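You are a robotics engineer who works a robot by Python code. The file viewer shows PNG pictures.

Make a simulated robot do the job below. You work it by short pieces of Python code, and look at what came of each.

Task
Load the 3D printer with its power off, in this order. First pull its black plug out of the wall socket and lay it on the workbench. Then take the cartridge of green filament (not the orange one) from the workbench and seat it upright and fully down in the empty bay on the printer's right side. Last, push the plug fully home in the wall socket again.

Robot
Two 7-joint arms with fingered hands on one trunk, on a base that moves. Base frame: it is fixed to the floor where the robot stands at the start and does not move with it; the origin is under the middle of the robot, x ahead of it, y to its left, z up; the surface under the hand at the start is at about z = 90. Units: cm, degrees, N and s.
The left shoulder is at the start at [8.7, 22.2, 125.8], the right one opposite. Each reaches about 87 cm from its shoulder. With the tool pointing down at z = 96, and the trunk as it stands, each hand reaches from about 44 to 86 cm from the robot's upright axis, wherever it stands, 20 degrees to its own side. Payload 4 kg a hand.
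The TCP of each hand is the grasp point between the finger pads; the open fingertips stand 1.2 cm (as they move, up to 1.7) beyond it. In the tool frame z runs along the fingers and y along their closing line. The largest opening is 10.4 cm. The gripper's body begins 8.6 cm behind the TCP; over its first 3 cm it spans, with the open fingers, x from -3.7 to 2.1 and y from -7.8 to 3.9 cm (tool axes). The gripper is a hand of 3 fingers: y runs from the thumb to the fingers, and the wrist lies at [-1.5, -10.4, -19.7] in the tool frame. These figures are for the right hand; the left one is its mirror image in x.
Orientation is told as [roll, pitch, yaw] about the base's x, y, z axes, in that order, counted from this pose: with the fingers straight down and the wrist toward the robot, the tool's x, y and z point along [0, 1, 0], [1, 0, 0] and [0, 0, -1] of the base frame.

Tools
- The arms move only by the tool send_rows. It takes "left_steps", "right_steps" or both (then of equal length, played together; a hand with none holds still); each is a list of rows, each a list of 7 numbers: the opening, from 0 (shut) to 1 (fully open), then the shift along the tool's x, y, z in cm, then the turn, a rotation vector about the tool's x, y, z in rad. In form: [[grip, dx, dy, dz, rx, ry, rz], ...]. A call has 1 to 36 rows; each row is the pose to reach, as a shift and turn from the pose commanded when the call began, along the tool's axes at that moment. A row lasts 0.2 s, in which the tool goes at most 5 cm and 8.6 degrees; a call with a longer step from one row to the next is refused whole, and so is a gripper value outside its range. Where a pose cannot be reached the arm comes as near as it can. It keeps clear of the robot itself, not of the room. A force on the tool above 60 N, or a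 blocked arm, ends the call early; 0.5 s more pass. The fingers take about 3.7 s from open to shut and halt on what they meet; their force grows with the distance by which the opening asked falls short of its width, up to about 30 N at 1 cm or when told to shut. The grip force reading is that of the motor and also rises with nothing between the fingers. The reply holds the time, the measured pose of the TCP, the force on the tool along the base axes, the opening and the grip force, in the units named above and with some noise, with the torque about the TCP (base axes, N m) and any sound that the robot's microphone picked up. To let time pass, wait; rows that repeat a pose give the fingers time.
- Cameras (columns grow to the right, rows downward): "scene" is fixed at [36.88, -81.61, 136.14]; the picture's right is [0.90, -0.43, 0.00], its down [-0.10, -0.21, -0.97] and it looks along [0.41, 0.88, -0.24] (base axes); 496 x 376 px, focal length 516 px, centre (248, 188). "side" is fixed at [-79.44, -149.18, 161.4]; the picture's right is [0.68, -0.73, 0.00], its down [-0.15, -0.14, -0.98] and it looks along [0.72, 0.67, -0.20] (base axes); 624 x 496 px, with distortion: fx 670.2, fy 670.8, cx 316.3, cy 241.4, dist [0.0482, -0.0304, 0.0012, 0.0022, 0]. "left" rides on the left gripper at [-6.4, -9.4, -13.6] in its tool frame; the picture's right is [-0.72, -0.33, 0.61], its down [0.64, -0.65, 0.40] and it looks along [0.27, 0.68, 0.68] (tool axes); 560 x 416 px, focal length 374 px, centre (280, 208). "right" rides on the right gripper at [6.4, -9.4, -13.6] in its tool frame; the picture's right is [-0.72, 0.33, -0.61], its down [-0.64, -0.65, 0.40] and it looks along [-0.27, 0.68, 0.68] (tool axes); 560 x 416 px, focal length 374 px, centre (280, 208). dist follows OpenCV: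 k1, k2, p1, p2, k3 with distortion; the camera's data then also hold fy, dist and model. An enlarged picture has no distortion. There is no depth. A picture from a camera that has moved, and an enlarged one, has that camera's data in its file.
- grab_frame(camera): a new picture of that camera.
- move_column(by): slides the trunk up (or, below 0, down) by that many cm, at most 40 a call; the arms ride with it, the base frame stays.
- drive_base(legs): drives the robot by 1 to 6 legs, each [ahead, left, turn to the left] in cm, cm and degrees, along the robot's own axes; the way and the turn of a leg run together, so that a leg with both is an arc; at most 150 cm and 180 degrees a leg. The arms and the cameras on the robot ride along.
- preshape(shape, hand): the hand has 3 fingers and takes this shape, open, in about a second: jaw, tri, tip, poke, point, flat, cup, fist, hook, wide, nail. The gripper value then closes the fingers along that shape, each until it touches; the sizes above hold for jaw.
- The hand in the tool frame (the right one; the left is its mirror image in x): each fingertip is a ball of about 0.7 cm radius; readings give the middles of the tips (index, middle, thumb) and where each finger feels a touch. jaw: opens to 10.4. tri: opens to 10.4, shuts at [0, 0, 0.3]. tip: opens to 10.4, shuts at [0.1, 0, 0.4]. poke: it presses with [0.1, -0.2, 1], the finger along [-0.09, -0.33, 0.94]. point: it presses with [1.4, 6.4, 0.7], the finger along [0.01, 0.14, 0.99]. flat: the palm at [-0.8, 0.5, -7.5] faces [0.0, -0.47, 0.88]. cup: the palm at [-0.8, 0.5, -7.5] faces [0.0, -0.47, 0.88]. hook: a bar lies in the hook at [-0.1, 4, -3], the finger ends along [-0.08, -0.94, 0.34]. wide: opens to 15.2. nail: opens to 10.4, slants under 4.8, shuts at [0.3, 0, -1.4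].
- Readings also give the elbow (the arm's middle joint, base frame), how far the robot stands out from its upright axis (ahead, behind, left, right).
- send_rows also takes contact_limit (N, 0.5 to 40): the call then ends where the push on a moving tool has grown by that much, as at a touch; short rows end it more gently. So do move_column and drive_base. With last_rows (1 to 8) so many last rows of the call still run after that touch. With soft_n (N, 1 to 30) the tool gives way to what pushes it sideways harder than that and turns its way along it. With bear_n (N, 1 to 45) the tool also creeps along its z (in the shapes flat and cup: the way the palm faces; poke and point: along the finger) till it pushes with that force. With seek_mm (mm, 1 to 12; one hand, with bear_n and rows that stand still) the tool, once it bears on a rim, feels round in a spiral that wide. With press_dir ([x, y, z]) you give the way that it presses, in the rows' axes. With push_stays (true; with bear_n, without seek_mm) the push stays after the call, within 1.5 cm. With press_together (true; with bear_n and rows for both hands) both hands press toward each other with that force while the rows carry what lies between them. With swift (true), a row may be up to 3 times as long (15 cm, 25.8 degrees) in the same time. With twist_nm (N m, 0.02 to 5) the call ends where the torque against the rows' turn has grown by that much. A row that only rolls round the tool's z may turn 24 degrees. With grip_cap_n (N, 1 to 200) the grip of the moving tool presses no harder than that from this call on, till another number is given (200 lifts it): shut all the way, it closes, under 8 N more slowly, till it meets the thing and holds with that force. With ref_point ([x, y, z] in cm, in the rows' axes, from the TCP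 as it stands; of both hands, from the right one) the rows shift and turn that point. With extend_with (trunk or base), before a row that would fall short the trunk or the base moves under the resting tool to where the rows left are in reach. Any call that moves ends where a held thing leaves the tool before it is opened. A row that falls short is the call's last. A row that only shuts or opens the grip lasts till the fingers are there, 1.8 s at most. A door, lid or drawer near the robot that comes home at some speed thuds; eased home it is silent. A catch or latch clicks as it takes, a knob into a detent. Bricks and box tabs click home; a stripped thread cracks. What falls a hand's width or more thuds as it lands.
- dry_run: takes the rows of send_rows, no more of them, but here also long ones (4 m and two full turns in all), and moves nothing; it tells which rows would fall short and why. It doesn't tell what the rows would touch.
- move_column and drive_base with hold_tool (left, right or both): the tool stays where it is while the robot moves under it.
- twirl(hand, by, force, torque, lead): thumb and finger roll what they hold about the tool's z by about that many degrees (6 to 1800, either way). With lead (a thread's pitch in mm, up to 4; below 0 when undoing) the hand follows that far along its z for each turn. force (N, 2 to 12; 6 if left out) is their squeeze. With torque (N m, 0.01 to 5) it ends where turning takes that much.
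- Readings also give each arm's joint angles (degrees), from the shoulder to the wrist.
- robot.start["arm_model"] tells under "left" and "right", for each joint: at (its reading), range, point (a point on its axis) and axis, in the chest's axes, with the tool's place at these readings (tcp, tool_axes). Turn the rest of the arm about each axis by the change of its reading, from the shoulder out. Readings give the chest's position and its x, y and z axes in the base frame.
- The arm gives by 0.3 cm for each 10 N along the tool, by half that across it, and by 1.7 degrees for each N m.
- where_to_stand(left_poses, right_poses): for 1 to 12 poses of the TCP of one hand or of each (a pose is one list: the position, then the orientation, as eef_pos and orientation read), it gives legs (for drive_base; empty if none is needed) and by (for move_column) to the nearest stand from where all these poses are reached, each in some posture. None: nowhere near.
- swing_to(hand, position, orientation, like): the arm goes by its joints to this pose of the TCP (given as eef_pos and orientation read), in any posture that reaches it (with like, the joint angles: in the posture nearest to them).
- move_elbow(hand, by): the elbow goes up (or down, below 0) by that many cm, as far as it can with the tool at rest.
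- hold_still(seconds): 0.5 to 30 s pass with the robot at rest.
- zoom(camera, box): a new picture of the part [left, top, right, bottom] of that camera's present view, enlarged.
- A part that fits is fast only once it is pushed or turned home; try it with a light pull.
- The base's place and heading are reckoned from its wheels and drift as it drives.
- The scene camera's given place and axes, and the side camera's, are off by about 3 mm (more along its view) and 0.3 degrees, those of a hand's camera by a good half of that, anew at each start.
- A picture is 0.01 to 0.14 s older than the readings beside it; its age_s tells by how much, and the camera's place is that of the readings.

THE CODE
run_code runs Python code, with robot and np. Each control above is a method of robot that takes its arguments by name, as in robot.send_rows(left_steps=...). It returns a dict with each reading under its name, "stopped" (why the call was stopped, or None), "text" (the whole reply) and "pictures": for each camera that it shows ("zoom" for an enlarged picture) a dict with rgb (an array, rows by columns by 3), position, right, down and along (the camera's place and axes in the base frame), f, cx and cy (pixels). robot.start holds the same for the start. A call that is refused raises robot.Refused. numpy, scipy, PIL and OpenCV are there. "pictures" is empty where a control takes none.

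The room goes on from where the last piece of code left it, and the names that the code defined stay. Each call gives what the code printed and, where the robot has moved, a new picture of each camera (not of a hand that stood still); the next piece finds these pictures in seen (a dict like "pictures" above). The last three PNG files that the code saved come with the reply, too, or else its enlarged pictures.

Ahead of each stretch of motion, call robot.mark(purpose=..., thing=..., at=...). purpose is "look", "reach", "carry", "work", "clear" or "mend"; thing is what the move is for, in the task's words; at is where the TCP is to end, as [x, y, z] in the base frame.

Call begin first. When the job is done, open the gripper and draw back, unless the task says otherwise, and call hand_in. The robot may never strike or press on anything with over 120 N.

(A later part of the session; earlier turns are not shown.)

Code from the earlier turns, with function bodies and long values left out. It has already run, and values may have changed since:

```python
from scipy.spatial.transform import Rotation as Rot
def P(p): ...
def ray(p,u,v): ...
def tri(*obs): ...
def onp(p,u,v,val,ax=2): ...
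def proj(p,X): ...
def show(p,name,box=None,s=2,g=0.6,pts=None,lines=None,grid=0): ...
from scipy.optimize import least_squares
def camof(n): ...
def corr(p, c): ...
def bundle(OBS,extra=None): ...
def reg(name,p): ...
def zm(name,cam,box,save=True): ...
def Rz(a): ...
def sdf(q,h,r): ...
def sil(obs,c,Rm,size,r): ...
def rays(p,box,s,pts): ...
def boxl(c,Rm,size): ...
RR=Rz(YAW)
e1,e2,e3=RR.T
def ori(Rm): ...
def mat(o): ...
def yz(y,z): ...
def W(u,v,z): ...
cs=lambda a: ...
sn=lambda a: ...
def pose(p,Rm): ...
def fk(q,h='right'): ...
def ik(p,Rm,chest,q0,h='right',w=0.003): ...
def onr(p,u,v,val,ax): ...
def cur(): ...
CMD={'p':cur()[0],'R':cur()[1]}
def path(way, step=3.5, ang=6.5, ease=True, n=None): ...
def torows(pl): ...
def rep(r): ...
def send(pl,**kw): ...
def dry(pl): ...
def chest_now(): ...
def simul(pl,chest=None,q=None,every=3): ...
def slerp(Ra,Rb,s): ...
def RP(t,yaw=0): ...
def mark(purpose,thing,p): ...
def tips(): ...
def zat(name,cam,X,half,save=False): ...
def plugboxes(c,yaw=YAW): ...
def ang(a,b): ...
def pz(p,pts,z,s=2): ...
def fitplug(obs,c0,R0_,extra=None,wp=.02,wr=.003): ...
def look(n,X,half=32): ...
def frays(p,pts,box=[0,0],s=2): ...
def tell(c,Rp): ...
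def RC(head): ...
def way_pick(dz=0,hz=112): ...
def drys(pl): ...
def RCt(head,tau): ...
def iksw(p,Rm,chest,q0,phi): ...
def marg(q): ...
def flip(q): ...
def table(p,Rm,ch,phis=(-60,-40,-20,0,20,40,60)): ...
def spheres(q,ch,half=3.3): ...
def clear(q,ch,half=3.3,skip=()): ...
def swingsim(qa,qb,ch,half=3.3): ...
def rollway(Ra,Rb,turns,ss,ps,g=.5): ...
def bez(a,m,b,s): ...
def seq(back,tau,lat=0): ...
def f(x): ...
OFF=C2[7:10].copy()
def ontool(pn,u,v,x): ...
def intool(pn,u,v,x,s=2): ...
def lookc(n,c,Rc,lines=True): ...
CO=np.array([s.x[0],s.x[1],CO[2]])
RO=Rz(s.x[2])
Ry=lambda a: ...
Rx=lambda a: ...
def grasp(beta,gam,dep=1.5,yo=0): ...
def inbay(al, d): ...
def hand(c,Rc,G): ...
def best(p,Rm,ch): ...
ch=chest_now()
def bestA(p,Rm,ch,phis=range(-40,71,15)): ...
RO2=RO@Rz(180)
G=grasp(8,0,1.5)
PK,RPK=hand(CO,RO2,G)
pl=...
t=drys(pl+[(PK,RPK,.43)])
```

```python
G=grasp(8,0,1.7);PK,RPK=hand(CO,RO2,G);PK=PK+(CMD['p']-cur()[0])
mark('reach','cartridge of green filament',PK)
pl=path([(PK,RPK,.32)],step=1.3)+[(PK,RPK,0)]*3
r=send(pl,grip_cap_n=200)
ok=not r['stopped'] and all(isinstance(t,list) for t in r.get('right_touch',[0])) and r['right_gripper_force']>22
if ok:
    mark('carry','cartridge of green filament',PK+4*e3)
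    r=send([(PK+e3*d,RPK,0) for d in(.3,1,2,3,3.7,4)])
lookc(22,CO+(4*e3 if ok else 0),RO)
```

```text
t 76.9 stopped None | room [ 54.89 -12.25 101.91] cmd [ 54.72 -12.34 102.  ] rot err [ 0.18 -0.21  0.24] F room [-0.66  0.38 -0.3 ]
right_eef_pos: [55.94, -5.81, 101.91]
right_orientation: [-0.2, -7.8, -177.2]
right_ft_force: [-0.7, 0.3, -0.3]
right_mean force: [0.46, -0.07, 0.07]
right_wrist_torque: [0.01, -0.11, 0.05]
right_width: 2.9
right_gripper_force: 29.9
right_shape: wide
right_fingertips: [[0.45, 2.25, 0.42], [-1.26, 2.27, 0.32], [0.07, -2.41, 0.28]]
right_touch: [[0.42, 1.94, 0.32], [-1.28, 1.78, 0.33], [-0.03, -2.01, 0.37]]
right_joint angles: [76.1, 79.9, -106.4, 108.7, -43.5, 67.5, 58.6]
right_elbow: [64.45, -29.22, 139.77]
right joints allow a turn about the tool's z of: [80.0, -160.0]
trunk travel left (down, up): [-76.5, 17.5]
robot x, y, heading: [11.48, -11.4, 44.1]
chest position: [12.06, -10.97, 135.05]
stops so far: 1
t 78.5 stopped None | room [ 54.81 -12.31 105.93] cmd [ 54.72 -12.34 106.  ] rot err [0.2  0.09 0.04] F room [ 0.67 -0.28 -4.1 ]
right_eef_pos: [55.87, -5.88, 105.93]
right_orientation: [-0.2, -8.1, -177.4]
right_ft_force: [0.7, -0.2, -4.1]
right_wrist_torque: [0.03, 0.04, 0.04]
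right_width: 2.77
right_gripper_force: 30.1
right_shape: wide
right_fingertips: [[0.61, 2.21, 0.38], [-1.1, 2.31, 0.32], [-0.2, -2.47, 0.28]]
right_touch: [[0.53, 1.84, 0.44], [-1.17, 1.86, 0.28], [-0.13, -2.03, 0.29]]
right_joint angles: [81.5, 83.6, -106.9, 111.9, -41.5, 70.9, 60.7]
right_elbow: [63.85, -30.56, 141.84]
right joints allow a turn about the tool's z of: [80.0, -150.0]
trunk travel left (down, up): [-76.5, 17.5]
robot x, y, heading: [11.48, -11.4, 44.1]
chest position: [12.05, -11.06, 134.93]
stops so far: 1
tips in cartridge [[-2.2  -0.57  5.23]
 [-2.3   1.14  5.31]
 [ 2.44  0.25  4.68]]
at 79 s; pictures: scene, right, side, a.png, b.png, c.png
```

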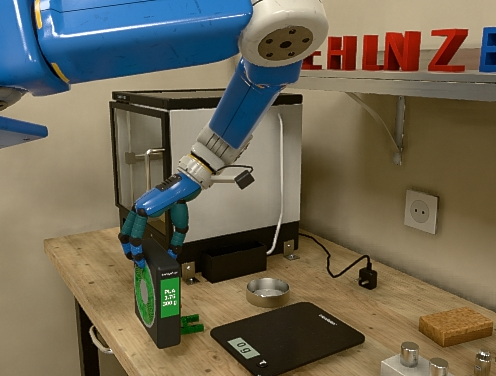

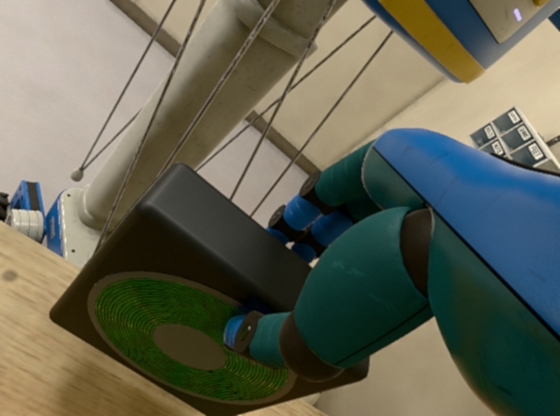

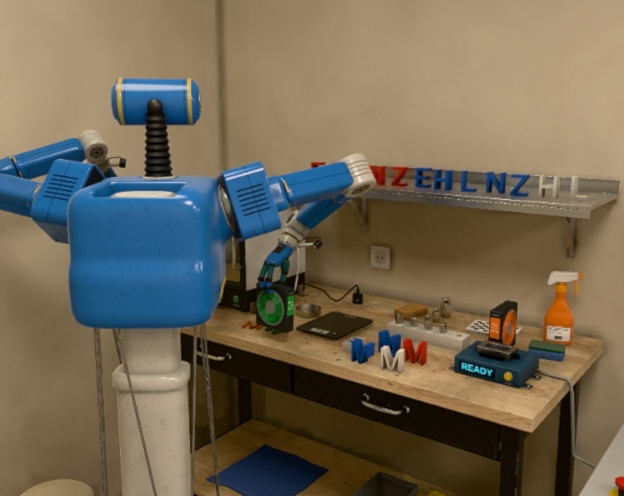

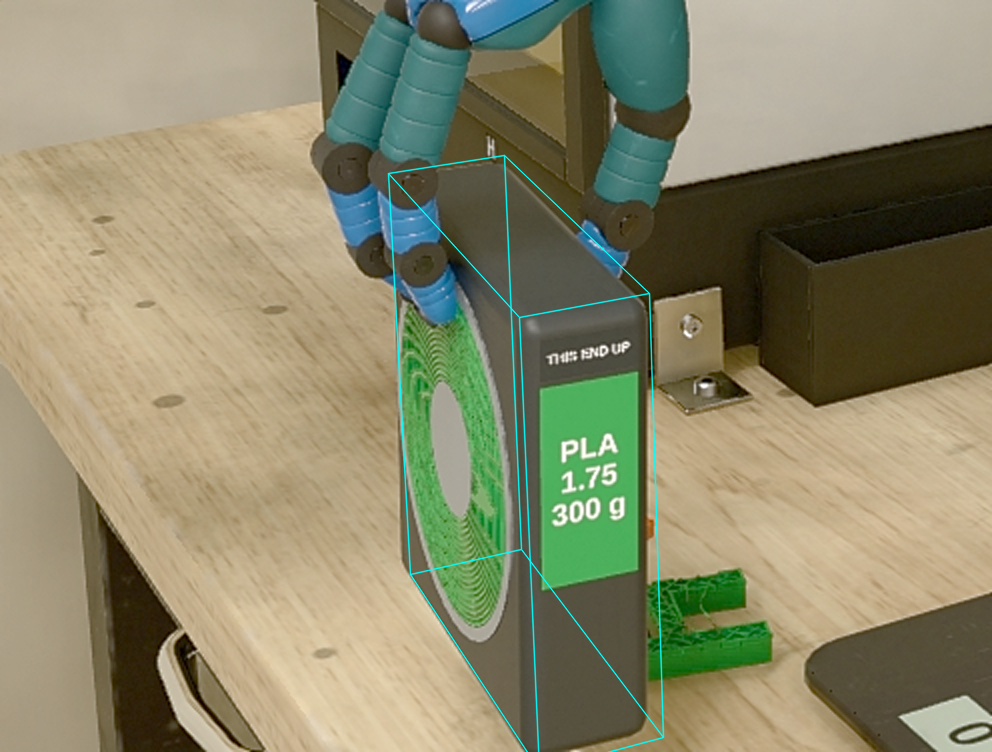

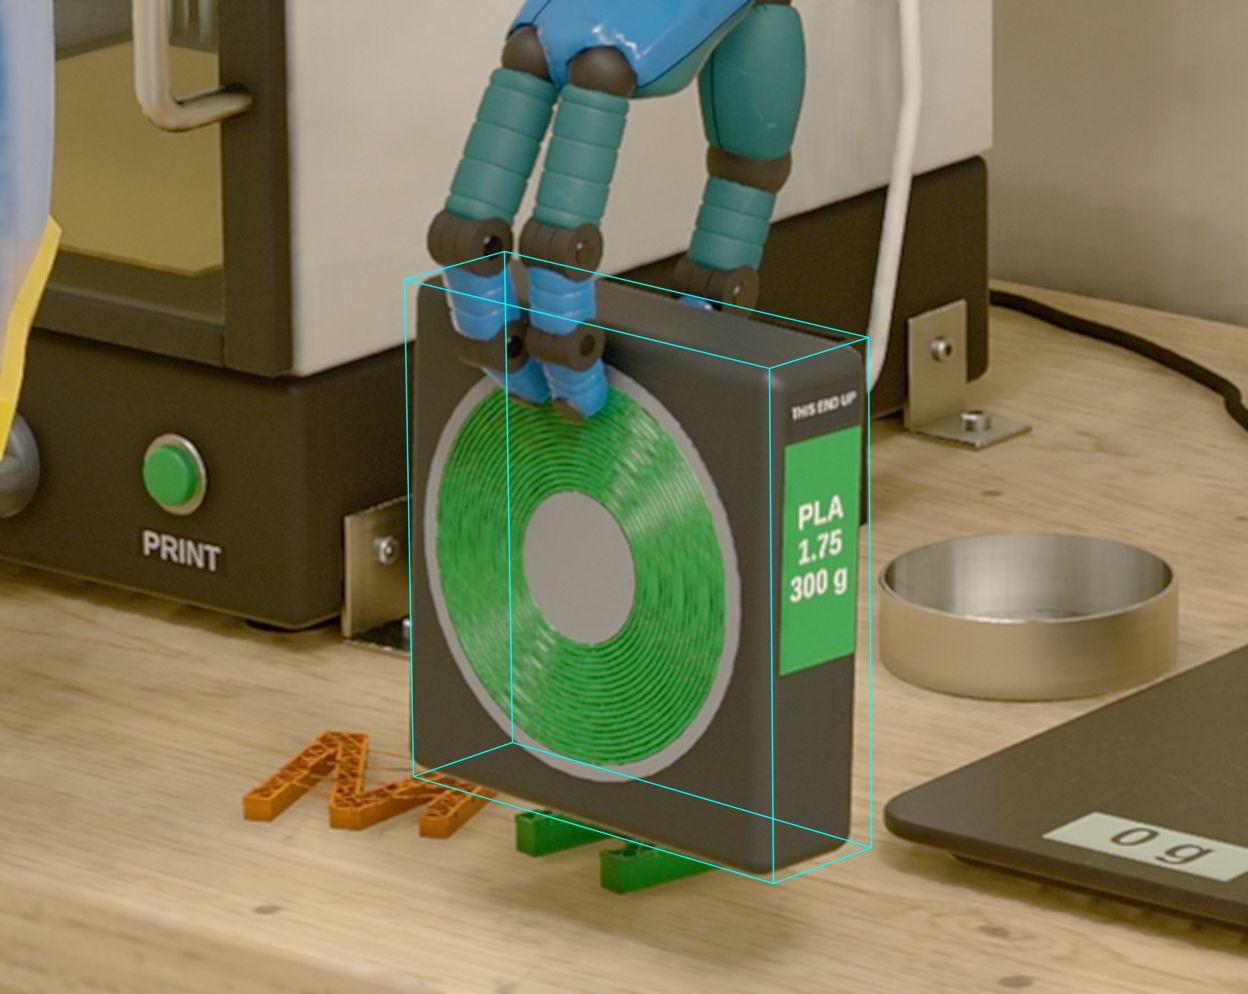

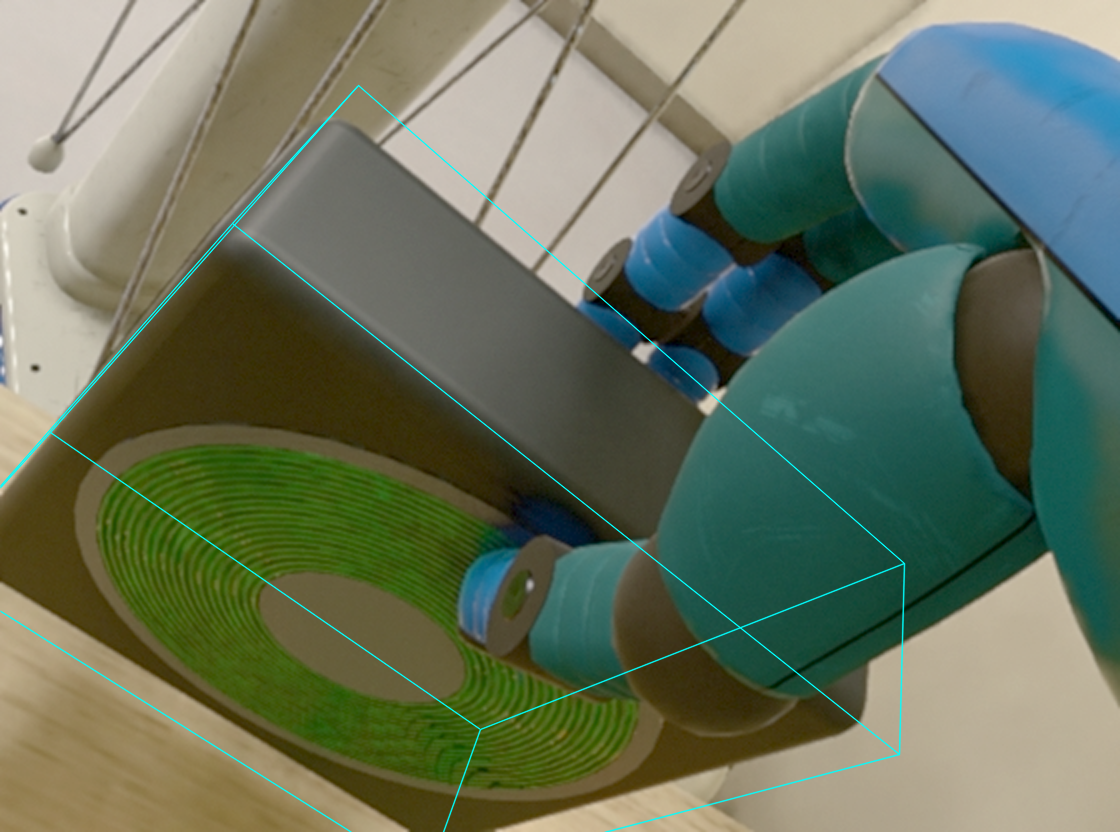

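```python
G=grasp(6.5,0,1.8)
cb,Rb=inbay(13,-1.3);pb,RB=hand(cb,Rb,G)
pl=path([(W(66,-8,110),slerp(CMD['R'],RB,.5),0),(pb+W(-1.5,-3,.8),slerp(CMD['R'],RB,.95),0),(pb,RB,0)],step=2.4,ang=6);simul(pl);t=drys(pl);print(t)
if t.startswith('every'):
    mark('carry','cartridge of green filament',pb);r=send(pl)
zm('s_k23','scene',[175,160,305,290],False);show('s_k23','a',[110,0,400,376],s=3,g=.5)
zat('d_k23','side',cb-2*e3,42);show('d_k23','b',g=.5)
reg('r_k23',robot.grab_frame(camera='right')['pictures']['right']);show('r_k23','c',g=.5)
```

```text
0 [  81.   84. -107.  111.  -40.   71.   61.] 0.0 [[60.0, -38.0, 142.0], [68.0, -12.0, 124.0]] [ 55. -12. 106.]
3 [  81.   87. -105.  105.  -32.   69.   64.] 0.0 [[59.0, -39.0, 142.0], [72.0, -15.0, 126.0]] [ 59. -11. 108.]
6 [  80.   89. -104.   99.  -24.   64.   68.] 0.0 [[59.0, -40.0, 142.0], [75.0, -17.0, 127.0]] [ 63.  -9. 110.]
9 [  78.   87. -103.   93.  -16.   58.   73.] 0.0 [[59.0, -39.0, 142.0], [78.0, -18.0, 127.0]] [ 68.  -7. 110.]
12 [  77.   82. -102.   84.  -10.   51.   78.] 0.0 [[60.0, -37.0, 141.0], [81.0, -17.0, 126.0]] [ 74.  -3. 110.]
15 [  77.   75. -101.   77.   -5.   41.   86.] 0.0 [[62.0, -34.0, 139.0], [83.0, -14.0, 126.0]] [ 79.   2. 110.]
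18 [  77.   70. -101.   72.   -3.   35.   90.] 0.0 [[62.0, -31.0, 138.0], [83.0, -11.0, 124.0]] [ 82.   6. 109.]
every row is in reach
t 83.5 stopped None | room [ 81.67   5.94 109.47] cmd [ 81.64   5.78 109.34] rot err [-0.    0.   -0.05] F room [-0.23 -0.27 -4.7 ]
right_eef_pos: [80.43, 15.36, 109.47]
right_orientation: [0.0, -19.5, 96.6]
right_ft_force: [-0.2, -0.3, -4.7]
right_wrist_torque: [-0.07, 0.0, 0.0]
right_width: 2.76
right_gripper_force: 30.0
right_shape: wide
right_fingertips: [[0.61, 2.21, 0.38], [-1.09, 2.25, 0.42], [0.03, -2.53, 0.24]]
right_touch: [[0.56, 1.79, 0.41], [-1.09, 1.84, 0.32], [-0.04, -2.03, 0.31]]
right_joint angles: [77.1, 70.3, -100.0, 72.9, -4.4, 34.5, 90.3]
right_elbow: [65.41, -23.97, 138.73]
right joints allow a turn about the tool's z of: [210.0, -50.0]
trunk travel left (down, up): [-76.5, 17.5]
robot x, y, heading: [11.48, -11.4, 44.1]
chest position: [12.19, -10.94, 134.82]
stops so far: 1
at 84 s; pictures: scene, right, side, a.png, b.png, c.png
```

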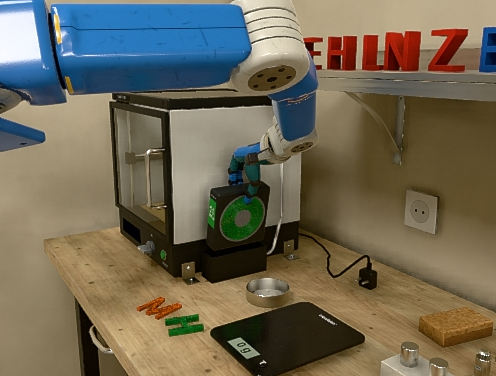

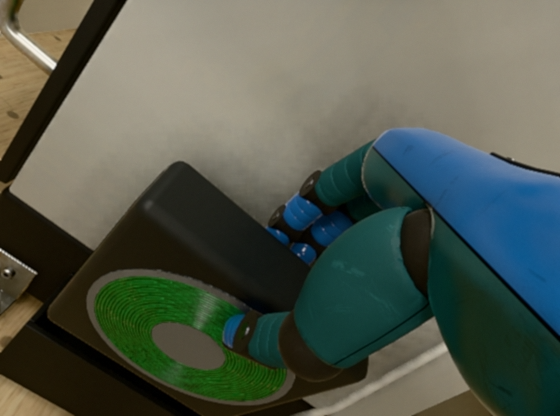

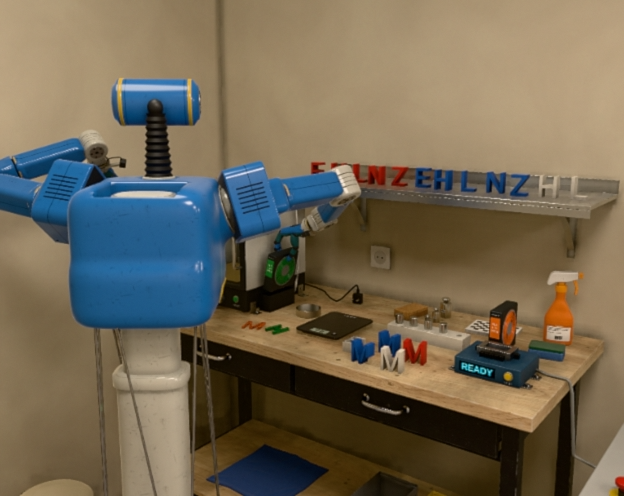

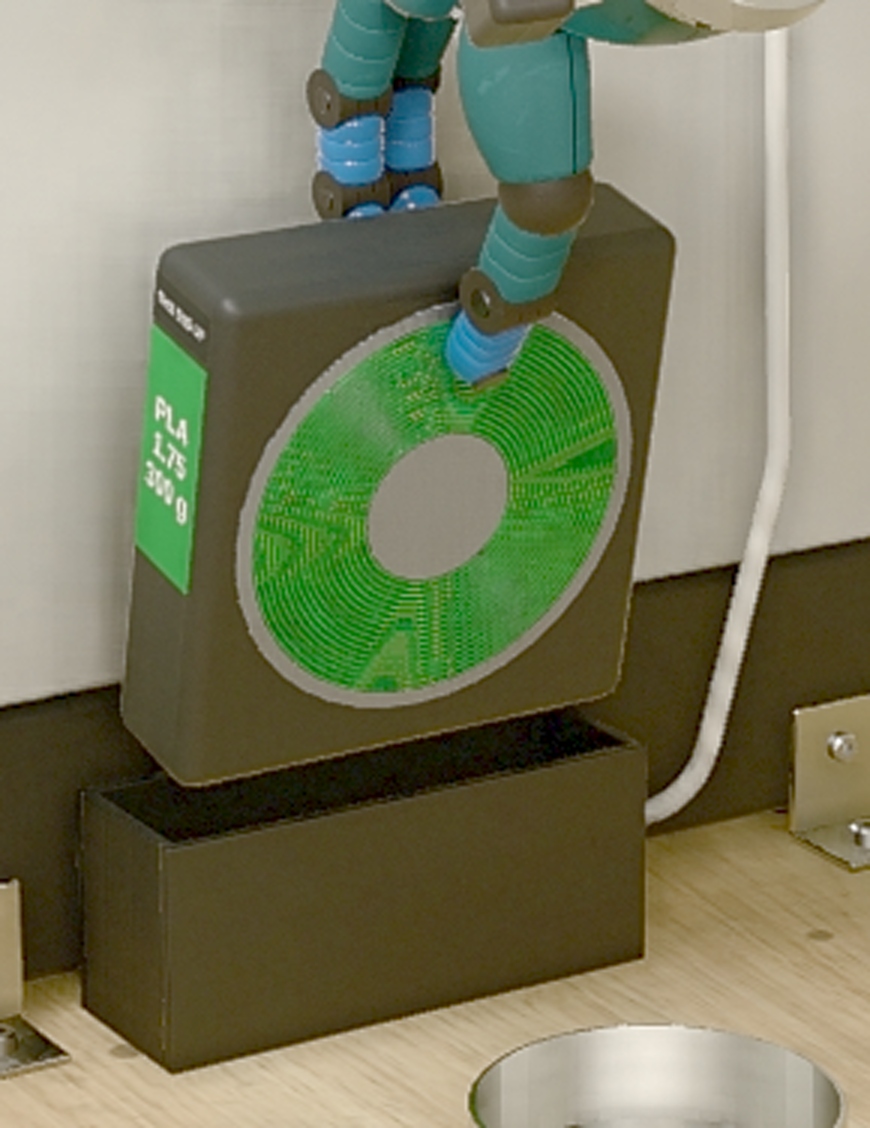

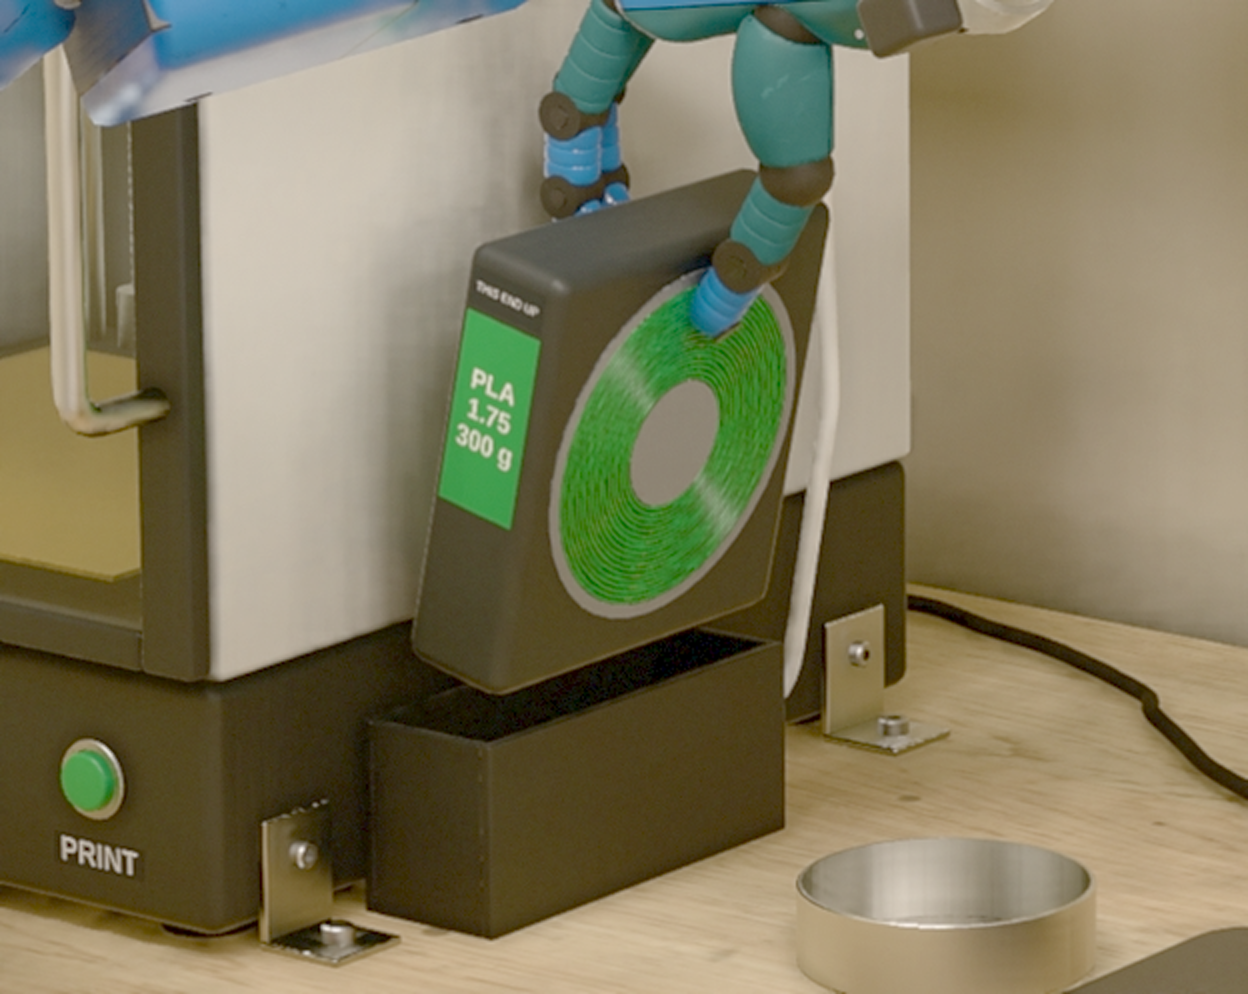

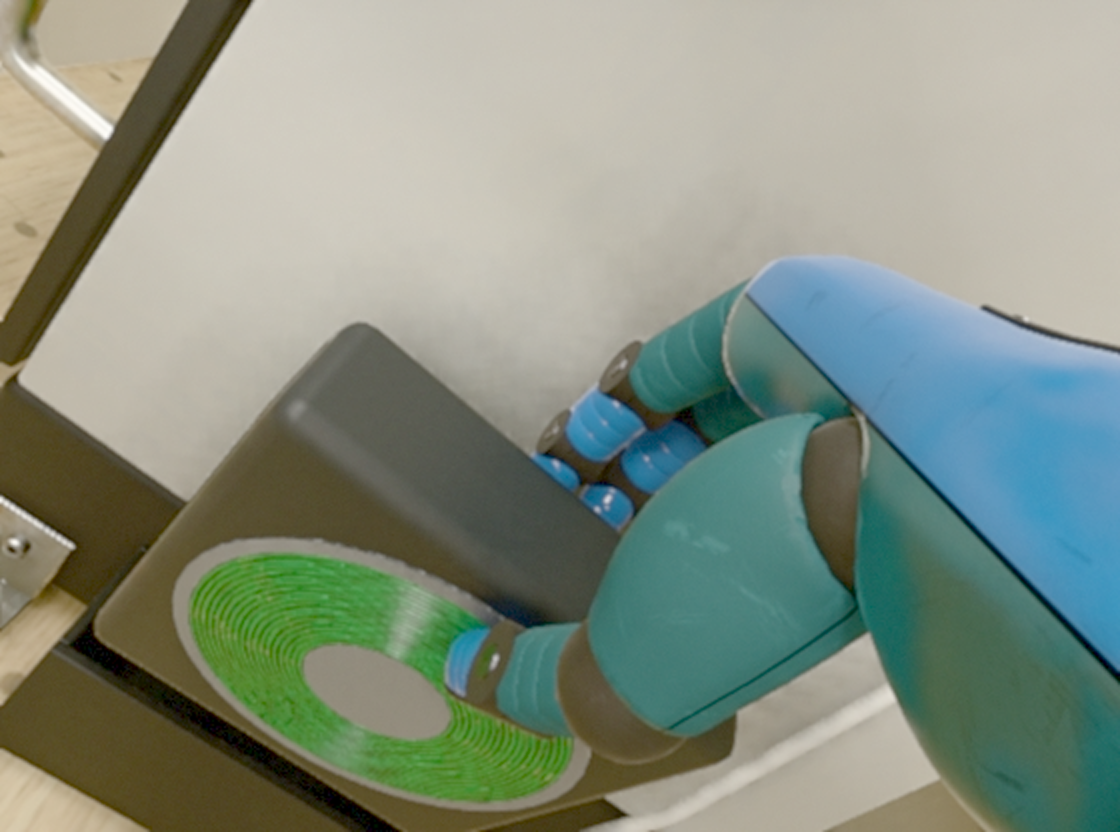

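```python
of=rays('s_k23',[110,0],3,[(155,300),(143,460),(130,610),(121,700),(150,757),(190,787),(280,768),(450,731),(590,701),(619,680),(632,590),(660,380),(675,255),(645,210),(605,183),(480,199),(300,224),(180,243)])
of+=rays('d_k23',[0,0],2,[(470,275),(453,385),(432,520),(416,620),(414,648),(450,673),(500,694),(580,667),(680,632),(750,607),(769,570),(784,495),(810,340),(828,230),(745,170),(680,189),(540,228),(485,243)])
oh=rays('r_k23',[0,0],2,[(130,570),(200,485),(280,392),(335,336),(360,322),(420,371),(520,450),(610,528),(94,628),(150,675),(260,748),(360,812),(520,820),(600,797),(700,770),(735,730)])
BC={'FT':(74.6,6.41,95.68),'RT':(88.67,6.42,95.68),'FB':(74.6,6.41,89.69),'RB':(88.67,6.42,89.69),'IT':(74.6,11.07,95.68),'IB':(74.6,11.07,89.69)}
bo=list(zip(['FT','RT','FB','RB','IT','IB'],rays('s_k23',[110,0],3,[(172,849),(645,747),(174,1073),(644,957),(80,790),(82,1003)])))+list(zip(['FT','RT','FB','RB','IT','IB'],rays('d_k23',[0,0],2,[(490,743),(783,642),(492,938),(784,826),(366,719),(368,908)])))
bh=list(zip(['FT'],rays('r_k23',[0,0],2,[(55,648)])))
for n in BC:
    (o1,d1),(o2,d2)=[b for m,b in bo if m==n];t=np.linalg.lstsq(np.stack([d1,-d2],1),o2-o1,rcond=None)[0];print(n,(o1+t[0]*d1)@RR)
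def f(x):
    c=cb-OFF+x[:3];Rc=Rb@Rot.from_rotvec(np.radians(x[3:6])).as_matrix()
    r_=[sil(of,c,Rc,x[6:9],x[9]),sil(oh,c+OFF+x[10:13],Rc,x[6:9],x[9]),x[10:13]*.1]
    for n,(o,d) in bh:
        Y=W(*BC[n])+OFF+x[10:13]-o;r_.append(Y-d*(Y@d))
    return np.concatenate(r_)
x0=np.array([0,0,0,0,0,0,3.7,13,13.6,.65,0,0,0]);d=np.array([2,2,2,8,8,8,.4,.5,.5,.25,1,1,1])
s=least_squares(f,x0,bounds=(x0-d,x0+d));print(s.x,s.fun);x=s.x
ck=cb-OFF+x[:3];Rk=Rb@Rot.from_rotvec(np.radians(x[3:6])).as_matrix()
print('bottom corners',np.array([(ck+Rk@(np.array([a,b,-1])*x[6:9]/2))@RR for a in(-1,1) for b in(1,-1)]),'off',(OFF+x[10:13])@RR)
print('PIP',tri(('s_k23',110+322/3,97/3),('d_k23',560/2,116/2))[0]@RR,'DIP',tri(('s_k23',110+328/3,199/3),('d_k23',558/2,197/2))[0]@RR)
```

```text
FT [74.7   6.39 95.63]
RT [88.59  6.32 95.63]
FB [74.68  6.42 89.7 ]
RB [88.7   6.42 89.71]
IT [74.6  11.16 95.64]
IB [74.54 11.2  89.84]
[-0.3  -0.11 -0.04 -0.58  0.76 -0.54  3.75 13.02 13.54  0.67  0.13  0.22
 -0.12] [-0.01 -0.04 -0.03  0.01  0.05  0.02 -0.   -0.02 -0.02  0.02  0.04  0.02
 -0.02  0.01  0.01  0.01  0.03 -0.    0.    0.    0.01  0.03  0.02 -0.03
 -0.01  0.    0.   -0.02 -0.06  0.01  0.01 -0.01 -0.   -0.04 -0.03 -0.01
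  0.03  0.03 -0.02 -0.04  0.04 -0.07  0.03  0.01 -0.05 -0.    0.06  0.06
 -0.03 -0.03  0.    0.02  0.01  0.02 -0.01 -0.01 -0.04 -0.02]
bottom corners [[74.83  6.31 96.87]
 [87.85  6.16 96.98]
 [74.87  9.97 97.67]
 [87.89  9.82 97.77]] off [0.19 0.53 0.04]
PIP [ 79.89   7.78 113.59] DIP [ 80.3    8.23 110.95]
at 84 s; pictures: none, as the robot has not moved
```

```python
OFF=OFF+x[10:13]
G=((CMD['p']-OFF-ck)@Rk,Rk.T@CMD['R'])
def foot(al,ve,h,u=81.63):
    Rc=RR@Rz(90)@Ry(-al);return W(u,ve,95.66-h)+OFF+Rc@np.array([1.87,0,6.77]),Rc
seq_=[(12,6.45,-1.15),(11.5,6.75,-.95),(11,6.92,-.6),(10.6,6.94,-.2),(10.3,6.96,.2),(10,6.98,.6),(9.7,7.02,1),(9.4,7.05,1.4),(9.2,7.07,1.75),(9,7.09,2.05)]
pl=[hand(*foot(*a),G)+(0,) for a in seq_]
mark('carry','cartridge of green filament',pl[-1][0]);r=send(pl,contact_limit=4)
def lookb(n):
    zm('s_k%s'%n,'scene',[175,160,305,290],False);show('s_k%s'%n,'a',[110,0,400,376],s=3,g=.5)
    zat('d_k%s'%n,'side',cb-2*e3,42);show('d_k%s'%n,'b',g=.5)
lookb(24)
```

```text
t 86.1 stopped stopped in row 10 (right hand): the force on the tool changed by as much as was asked; the commanded pose now lies on the row's line, as far along as the tool got | room [ 82.21   6.99 106.64] cmd [ 82.21   6.99 106.64] rot err [0. 0. 0.] F room [-0.07 -1.5  -3.8 ]
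right_eef_pos: [80.85, 16.46, 106.64]
right_orientation: [0.9, -17.1, 97.0]
right_ft_force: [0.1, -1.5, -3.8]
right_wrist_torque: [0.03, 0.03, -0.03]
right_width: 2.78
right_gripper_force: 30.3
right_shape: wide
right_fingertips: [[0.61, 2.21, 0.38], [-1.13, 2.24, 0.31], [0.03, -2.53, 0.24]]
right_touch: [[0.56, 1.75, 0.31], [-1.15, 1.83, 0.3], [-0.02, -2.0, 0.27]]
right_joint angles: [76.2, 64.8, -101.1, 66.5, -5.3, 36.2, 91.3]
right_elbow: [65.63, -21.25, 136.83]
right joints allow a turn about the tool's z of: [190.0, -40.0]
trunk travel left (down, up): [-76.5, 17.5]
robot x, y, heading: [11.48, -11.4, 44.1]
chest position: [12.14, -11.09, 134.85]
stops so far: 1
stopped in row 10 (right hand): the force on the tool changed by as much as was asked; the commanded pose now lies on the row's line, as far along as the tool got
at 86 s; pictures: scene, right, side, a.png, b.png
```

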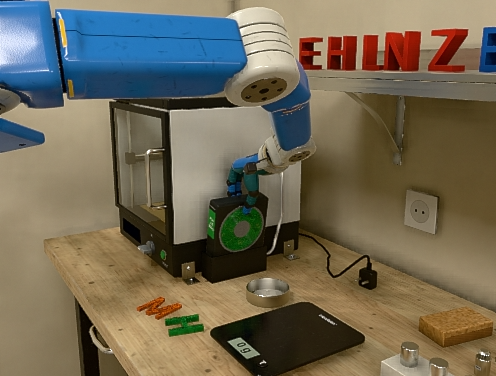

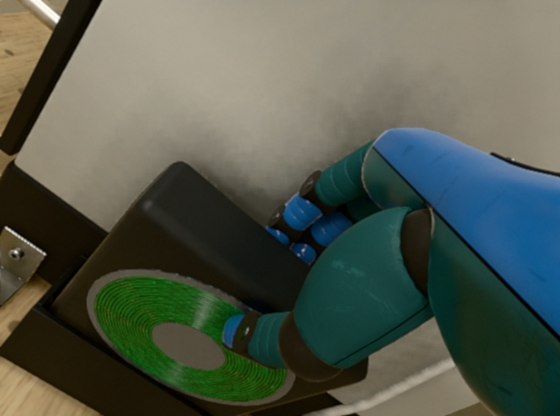

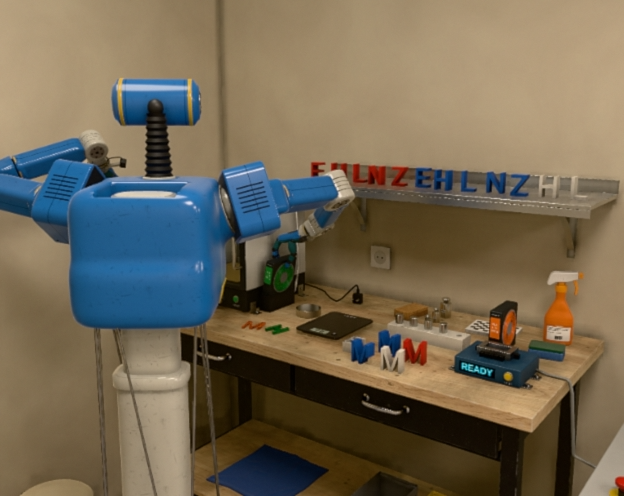

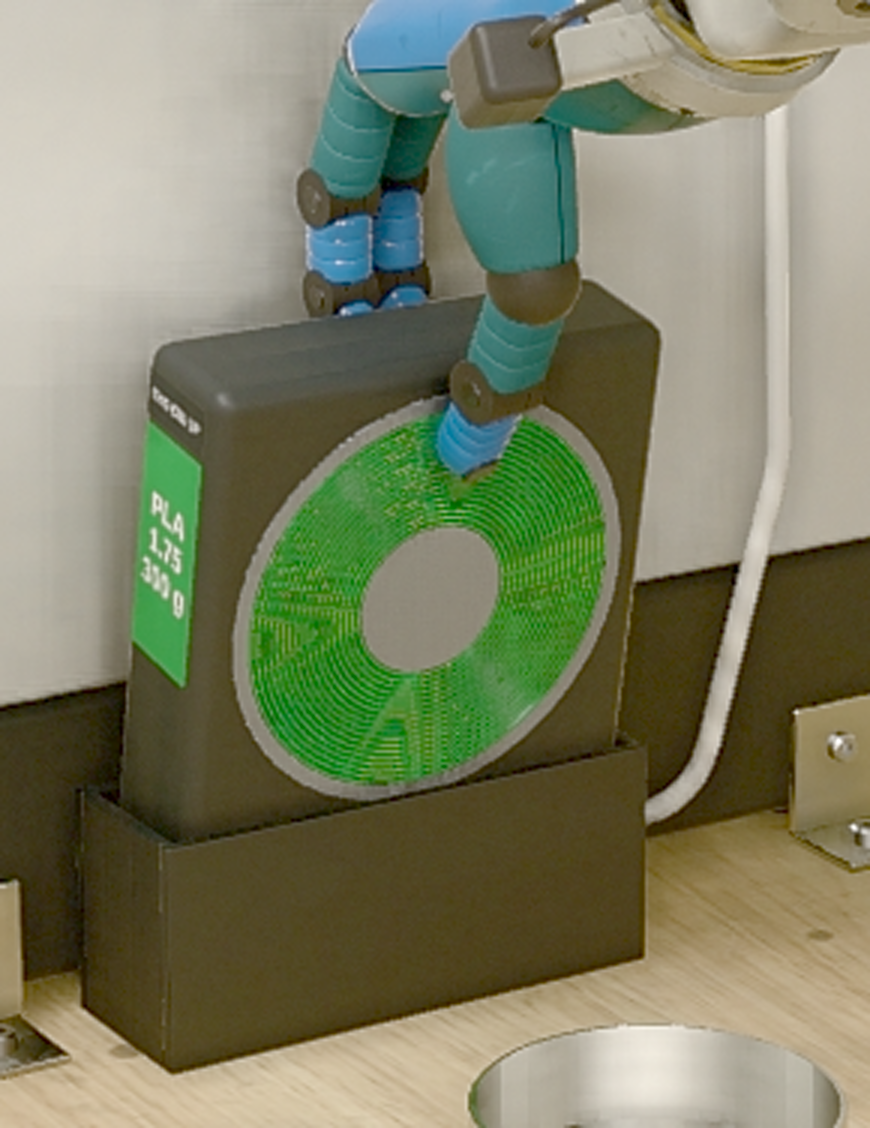

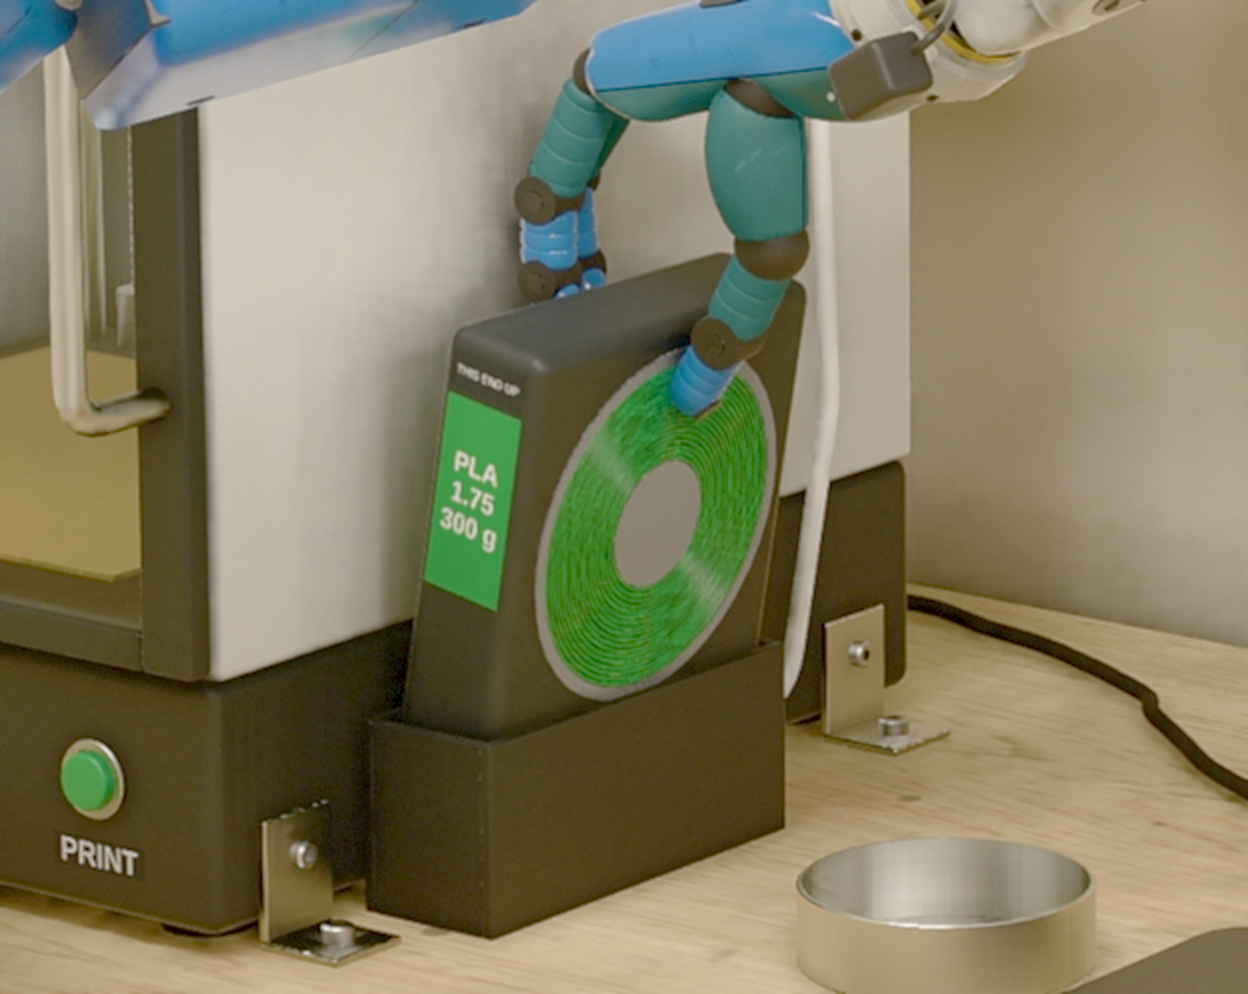

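```python
print('PIP',tri(('s_k24',110+313/3,200/3),('d_k24',534/2,200/2))[0]@RR,'DIP',tri(('s_k24',110+319/3,297/3),('d_k24',536/2,281/2))[0]@RR)
of=rays('s_k24',[110,0],3,[(151,390),(139,560),(127,690),(121,780),(618,700),(634,570),(653,400),(660,340),(630,305),(590,280),(470,296),(280,324),(175,341)])
of+=rays('d_k24',[0,0],2,[(452,360),(437,480),(415,620),(406,700),(759,630),(781,480),(796,350),(805,305),(720,254),(650,273),(520,310),(465,327)])
def fitc(of,c0,R0_):
    g=lambda x:(c0+x[:3],R0_@Rot.from_rotvec(np.radians(x[3:6])).as_matrix())
    s=least_squares(lambda x:sil(of,*g(x),[3.75,13.02,13.54],.67),np.zeros(6));print(np.round(s.fun,2));c,Rc=g(s.x)
    for zz in(-1,1): print('corners',np.array([(c+Rc@(np.array([a,b,zz])*np.array([3.75,13.02,13.54])/2))@RR for a in(-1,1) for b in(1,-1)]))
    print('up',Rc[:,2]@RR);return c,Rc
c24,R24=fitc(of,foot(9,7,2)[0]-OFF,foot(9,7,2)[1])
print('tips',(tips()-OFF)@RR)
print('panel',tri(('s_k24',110+870/3,538/3),('d_k24',880/2,462/2))[0]@RR,tri(('s_prn',312,131),('d_k24',213/2,680/2))[0]@RR)
```

```text
PIP [ 80.5    9.33 110.68] DIP [ 80.74   9.49 108.12]
[-0.01 -0.03  0.03  0.01  0.02  0.02 -0.03 -0.02  0.03  0.01  0.    0.02
 -0.   -0.03 -0.05  0.06  0.02  0.03  0.04 -0.07  0.   -0.02 -0.    0.
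 -0.02]
corners [[75.14  6.96 94.16]
 [88.16  7.02 94.13]
 [75.12 10.65 94.82]
 [88.14 10.71 94.79]]
corners [[ 75.17   4.57 107.48]
 [ 88.19   4.64 107.46]
 [ 75.16   8.26 108.14]
 [ 88.18   8.33 108.12]]
up [ 0.   -0.18  0.98]
tips [[ 81.4    8.67 106.89]
 [ 83.14   8.7  106.94]
 [ 82.01   4.11 105.63]]
panel [98.76 10.31 98.65] [68.45 11.64 98.18]
at 86 s; pictures: none, as the robot has not moved
```

```python
G=((CMD['p']-OFF-c24)@R24,R24.T@CMD['R'])
pl=[hand(*foot(*a,u=81.65),G)+(0,) for a in[(9.5,7.0,1.65),(8.9,7.0,1.9),(8.4,7.01,2.2)]]
mark('carry','cartridge of green filament',pl[-1][0]);r=send(pl,contact_limit=6)
mark('clear','cartridge of green filament',CMD['p'])
r=send([(CMD['p'],CMD['R'],g) for g in(.2,.24,.29)])
lookb(25)
```

```text
t 87.1 stopped stopped in row 3 (right hand): the force on the tool changed by as much as was asked; the commanded pose now lies on the row's line, as far along as the tool got | room [ 82.21   6.97 106.6 ] cmd [ 82.21   6.97 106.6 ] rot err [0. 0. 0.] F room [-0.79 -5.04 -5.3 ]
right_eef_pos: [80.85, 16.44, 106.6]
right_orientation: [0.7, -16.4, 96.7]
right_ft_force: [-0.2, -5.1, -5.3]
right_wrist_torque: [0.3, -0.02, 0.02]
right_width: 2.65
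right_gripper_force: 30.2
right_shape: wide
right_fingertips: [[0.61, 2.21, 0.38], [-1.13, 2.24, 0.31], [0.03, -2.53, 0.24]]
right_touch: [[0.58, 1.8, 0.33], [-1.06, 1.76, 0.31], [0.05, -1.99, 0.29]]
right_joint angles: [76.9, 64.7, -101.9, 66.8, -5.9, 35.5, 92.3]
right_elbow: [65.62, -21.02, 137.16]
right joints allow a turn about the tool's z of: [190.0, -40.0]
trunk travel left (down, up): [-76.5, 17.5]
robot x, y, heading: [11.48, -11.4, 44.1]
chest position: [12.14, -11.16, 134.87]
stops so far: 1
stopped in row 3 (right hand): the force on the tool changed by as much as was asked; the commanded pose now lies on the row's line, as far along as the tool got
t 88.9 stopped None | room [ 82.3    6.68 106.48] cmd [ 82.21   6.97 106.6 ] rot err [ 0.4   0.1  -0.27] F room [-0.13 -8.85 -3.6 ]
right_eef_pos: [80.97, 16.17, 106.48]
right_orientation: [0.8, -16.8, 96.4]
right_ft_force: [0.9, -8.8, -3.6]
right_mean force: [0.15, -5.3, -3.14]
right_wrist_torque: [0.32, 0.03, -0.08]
right_width: 4.59
right_gripper_force: 0.1
right_shape: wide
right_fingertips: [[0.56, 2.96, 0.4], [-1.18, 3.07, 0.42], [0.0, -3.13, 0.31]]
right_touch: [[0.56, 2.33, 0.31], [-1.11, 6.22, -3.29], -]
right_joint angles: [76.3, 65.0, -101.5, 66.8, -5.6, 35.5, 91.8]
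right_elbow: [65.66, -21.24, 137.33]
right joints allow a turn about the tool's z of: [190.0, -40.0]
trunk travel left (down, up): [-76.4, 17.6]
robot x, y, heading: [11.48, -11.41, 44.1]
chest position: [12.23, -11.38, 134.83]
stops so far: 1
at 89 s; pictures: scene, right, side, a.png, b.png
```

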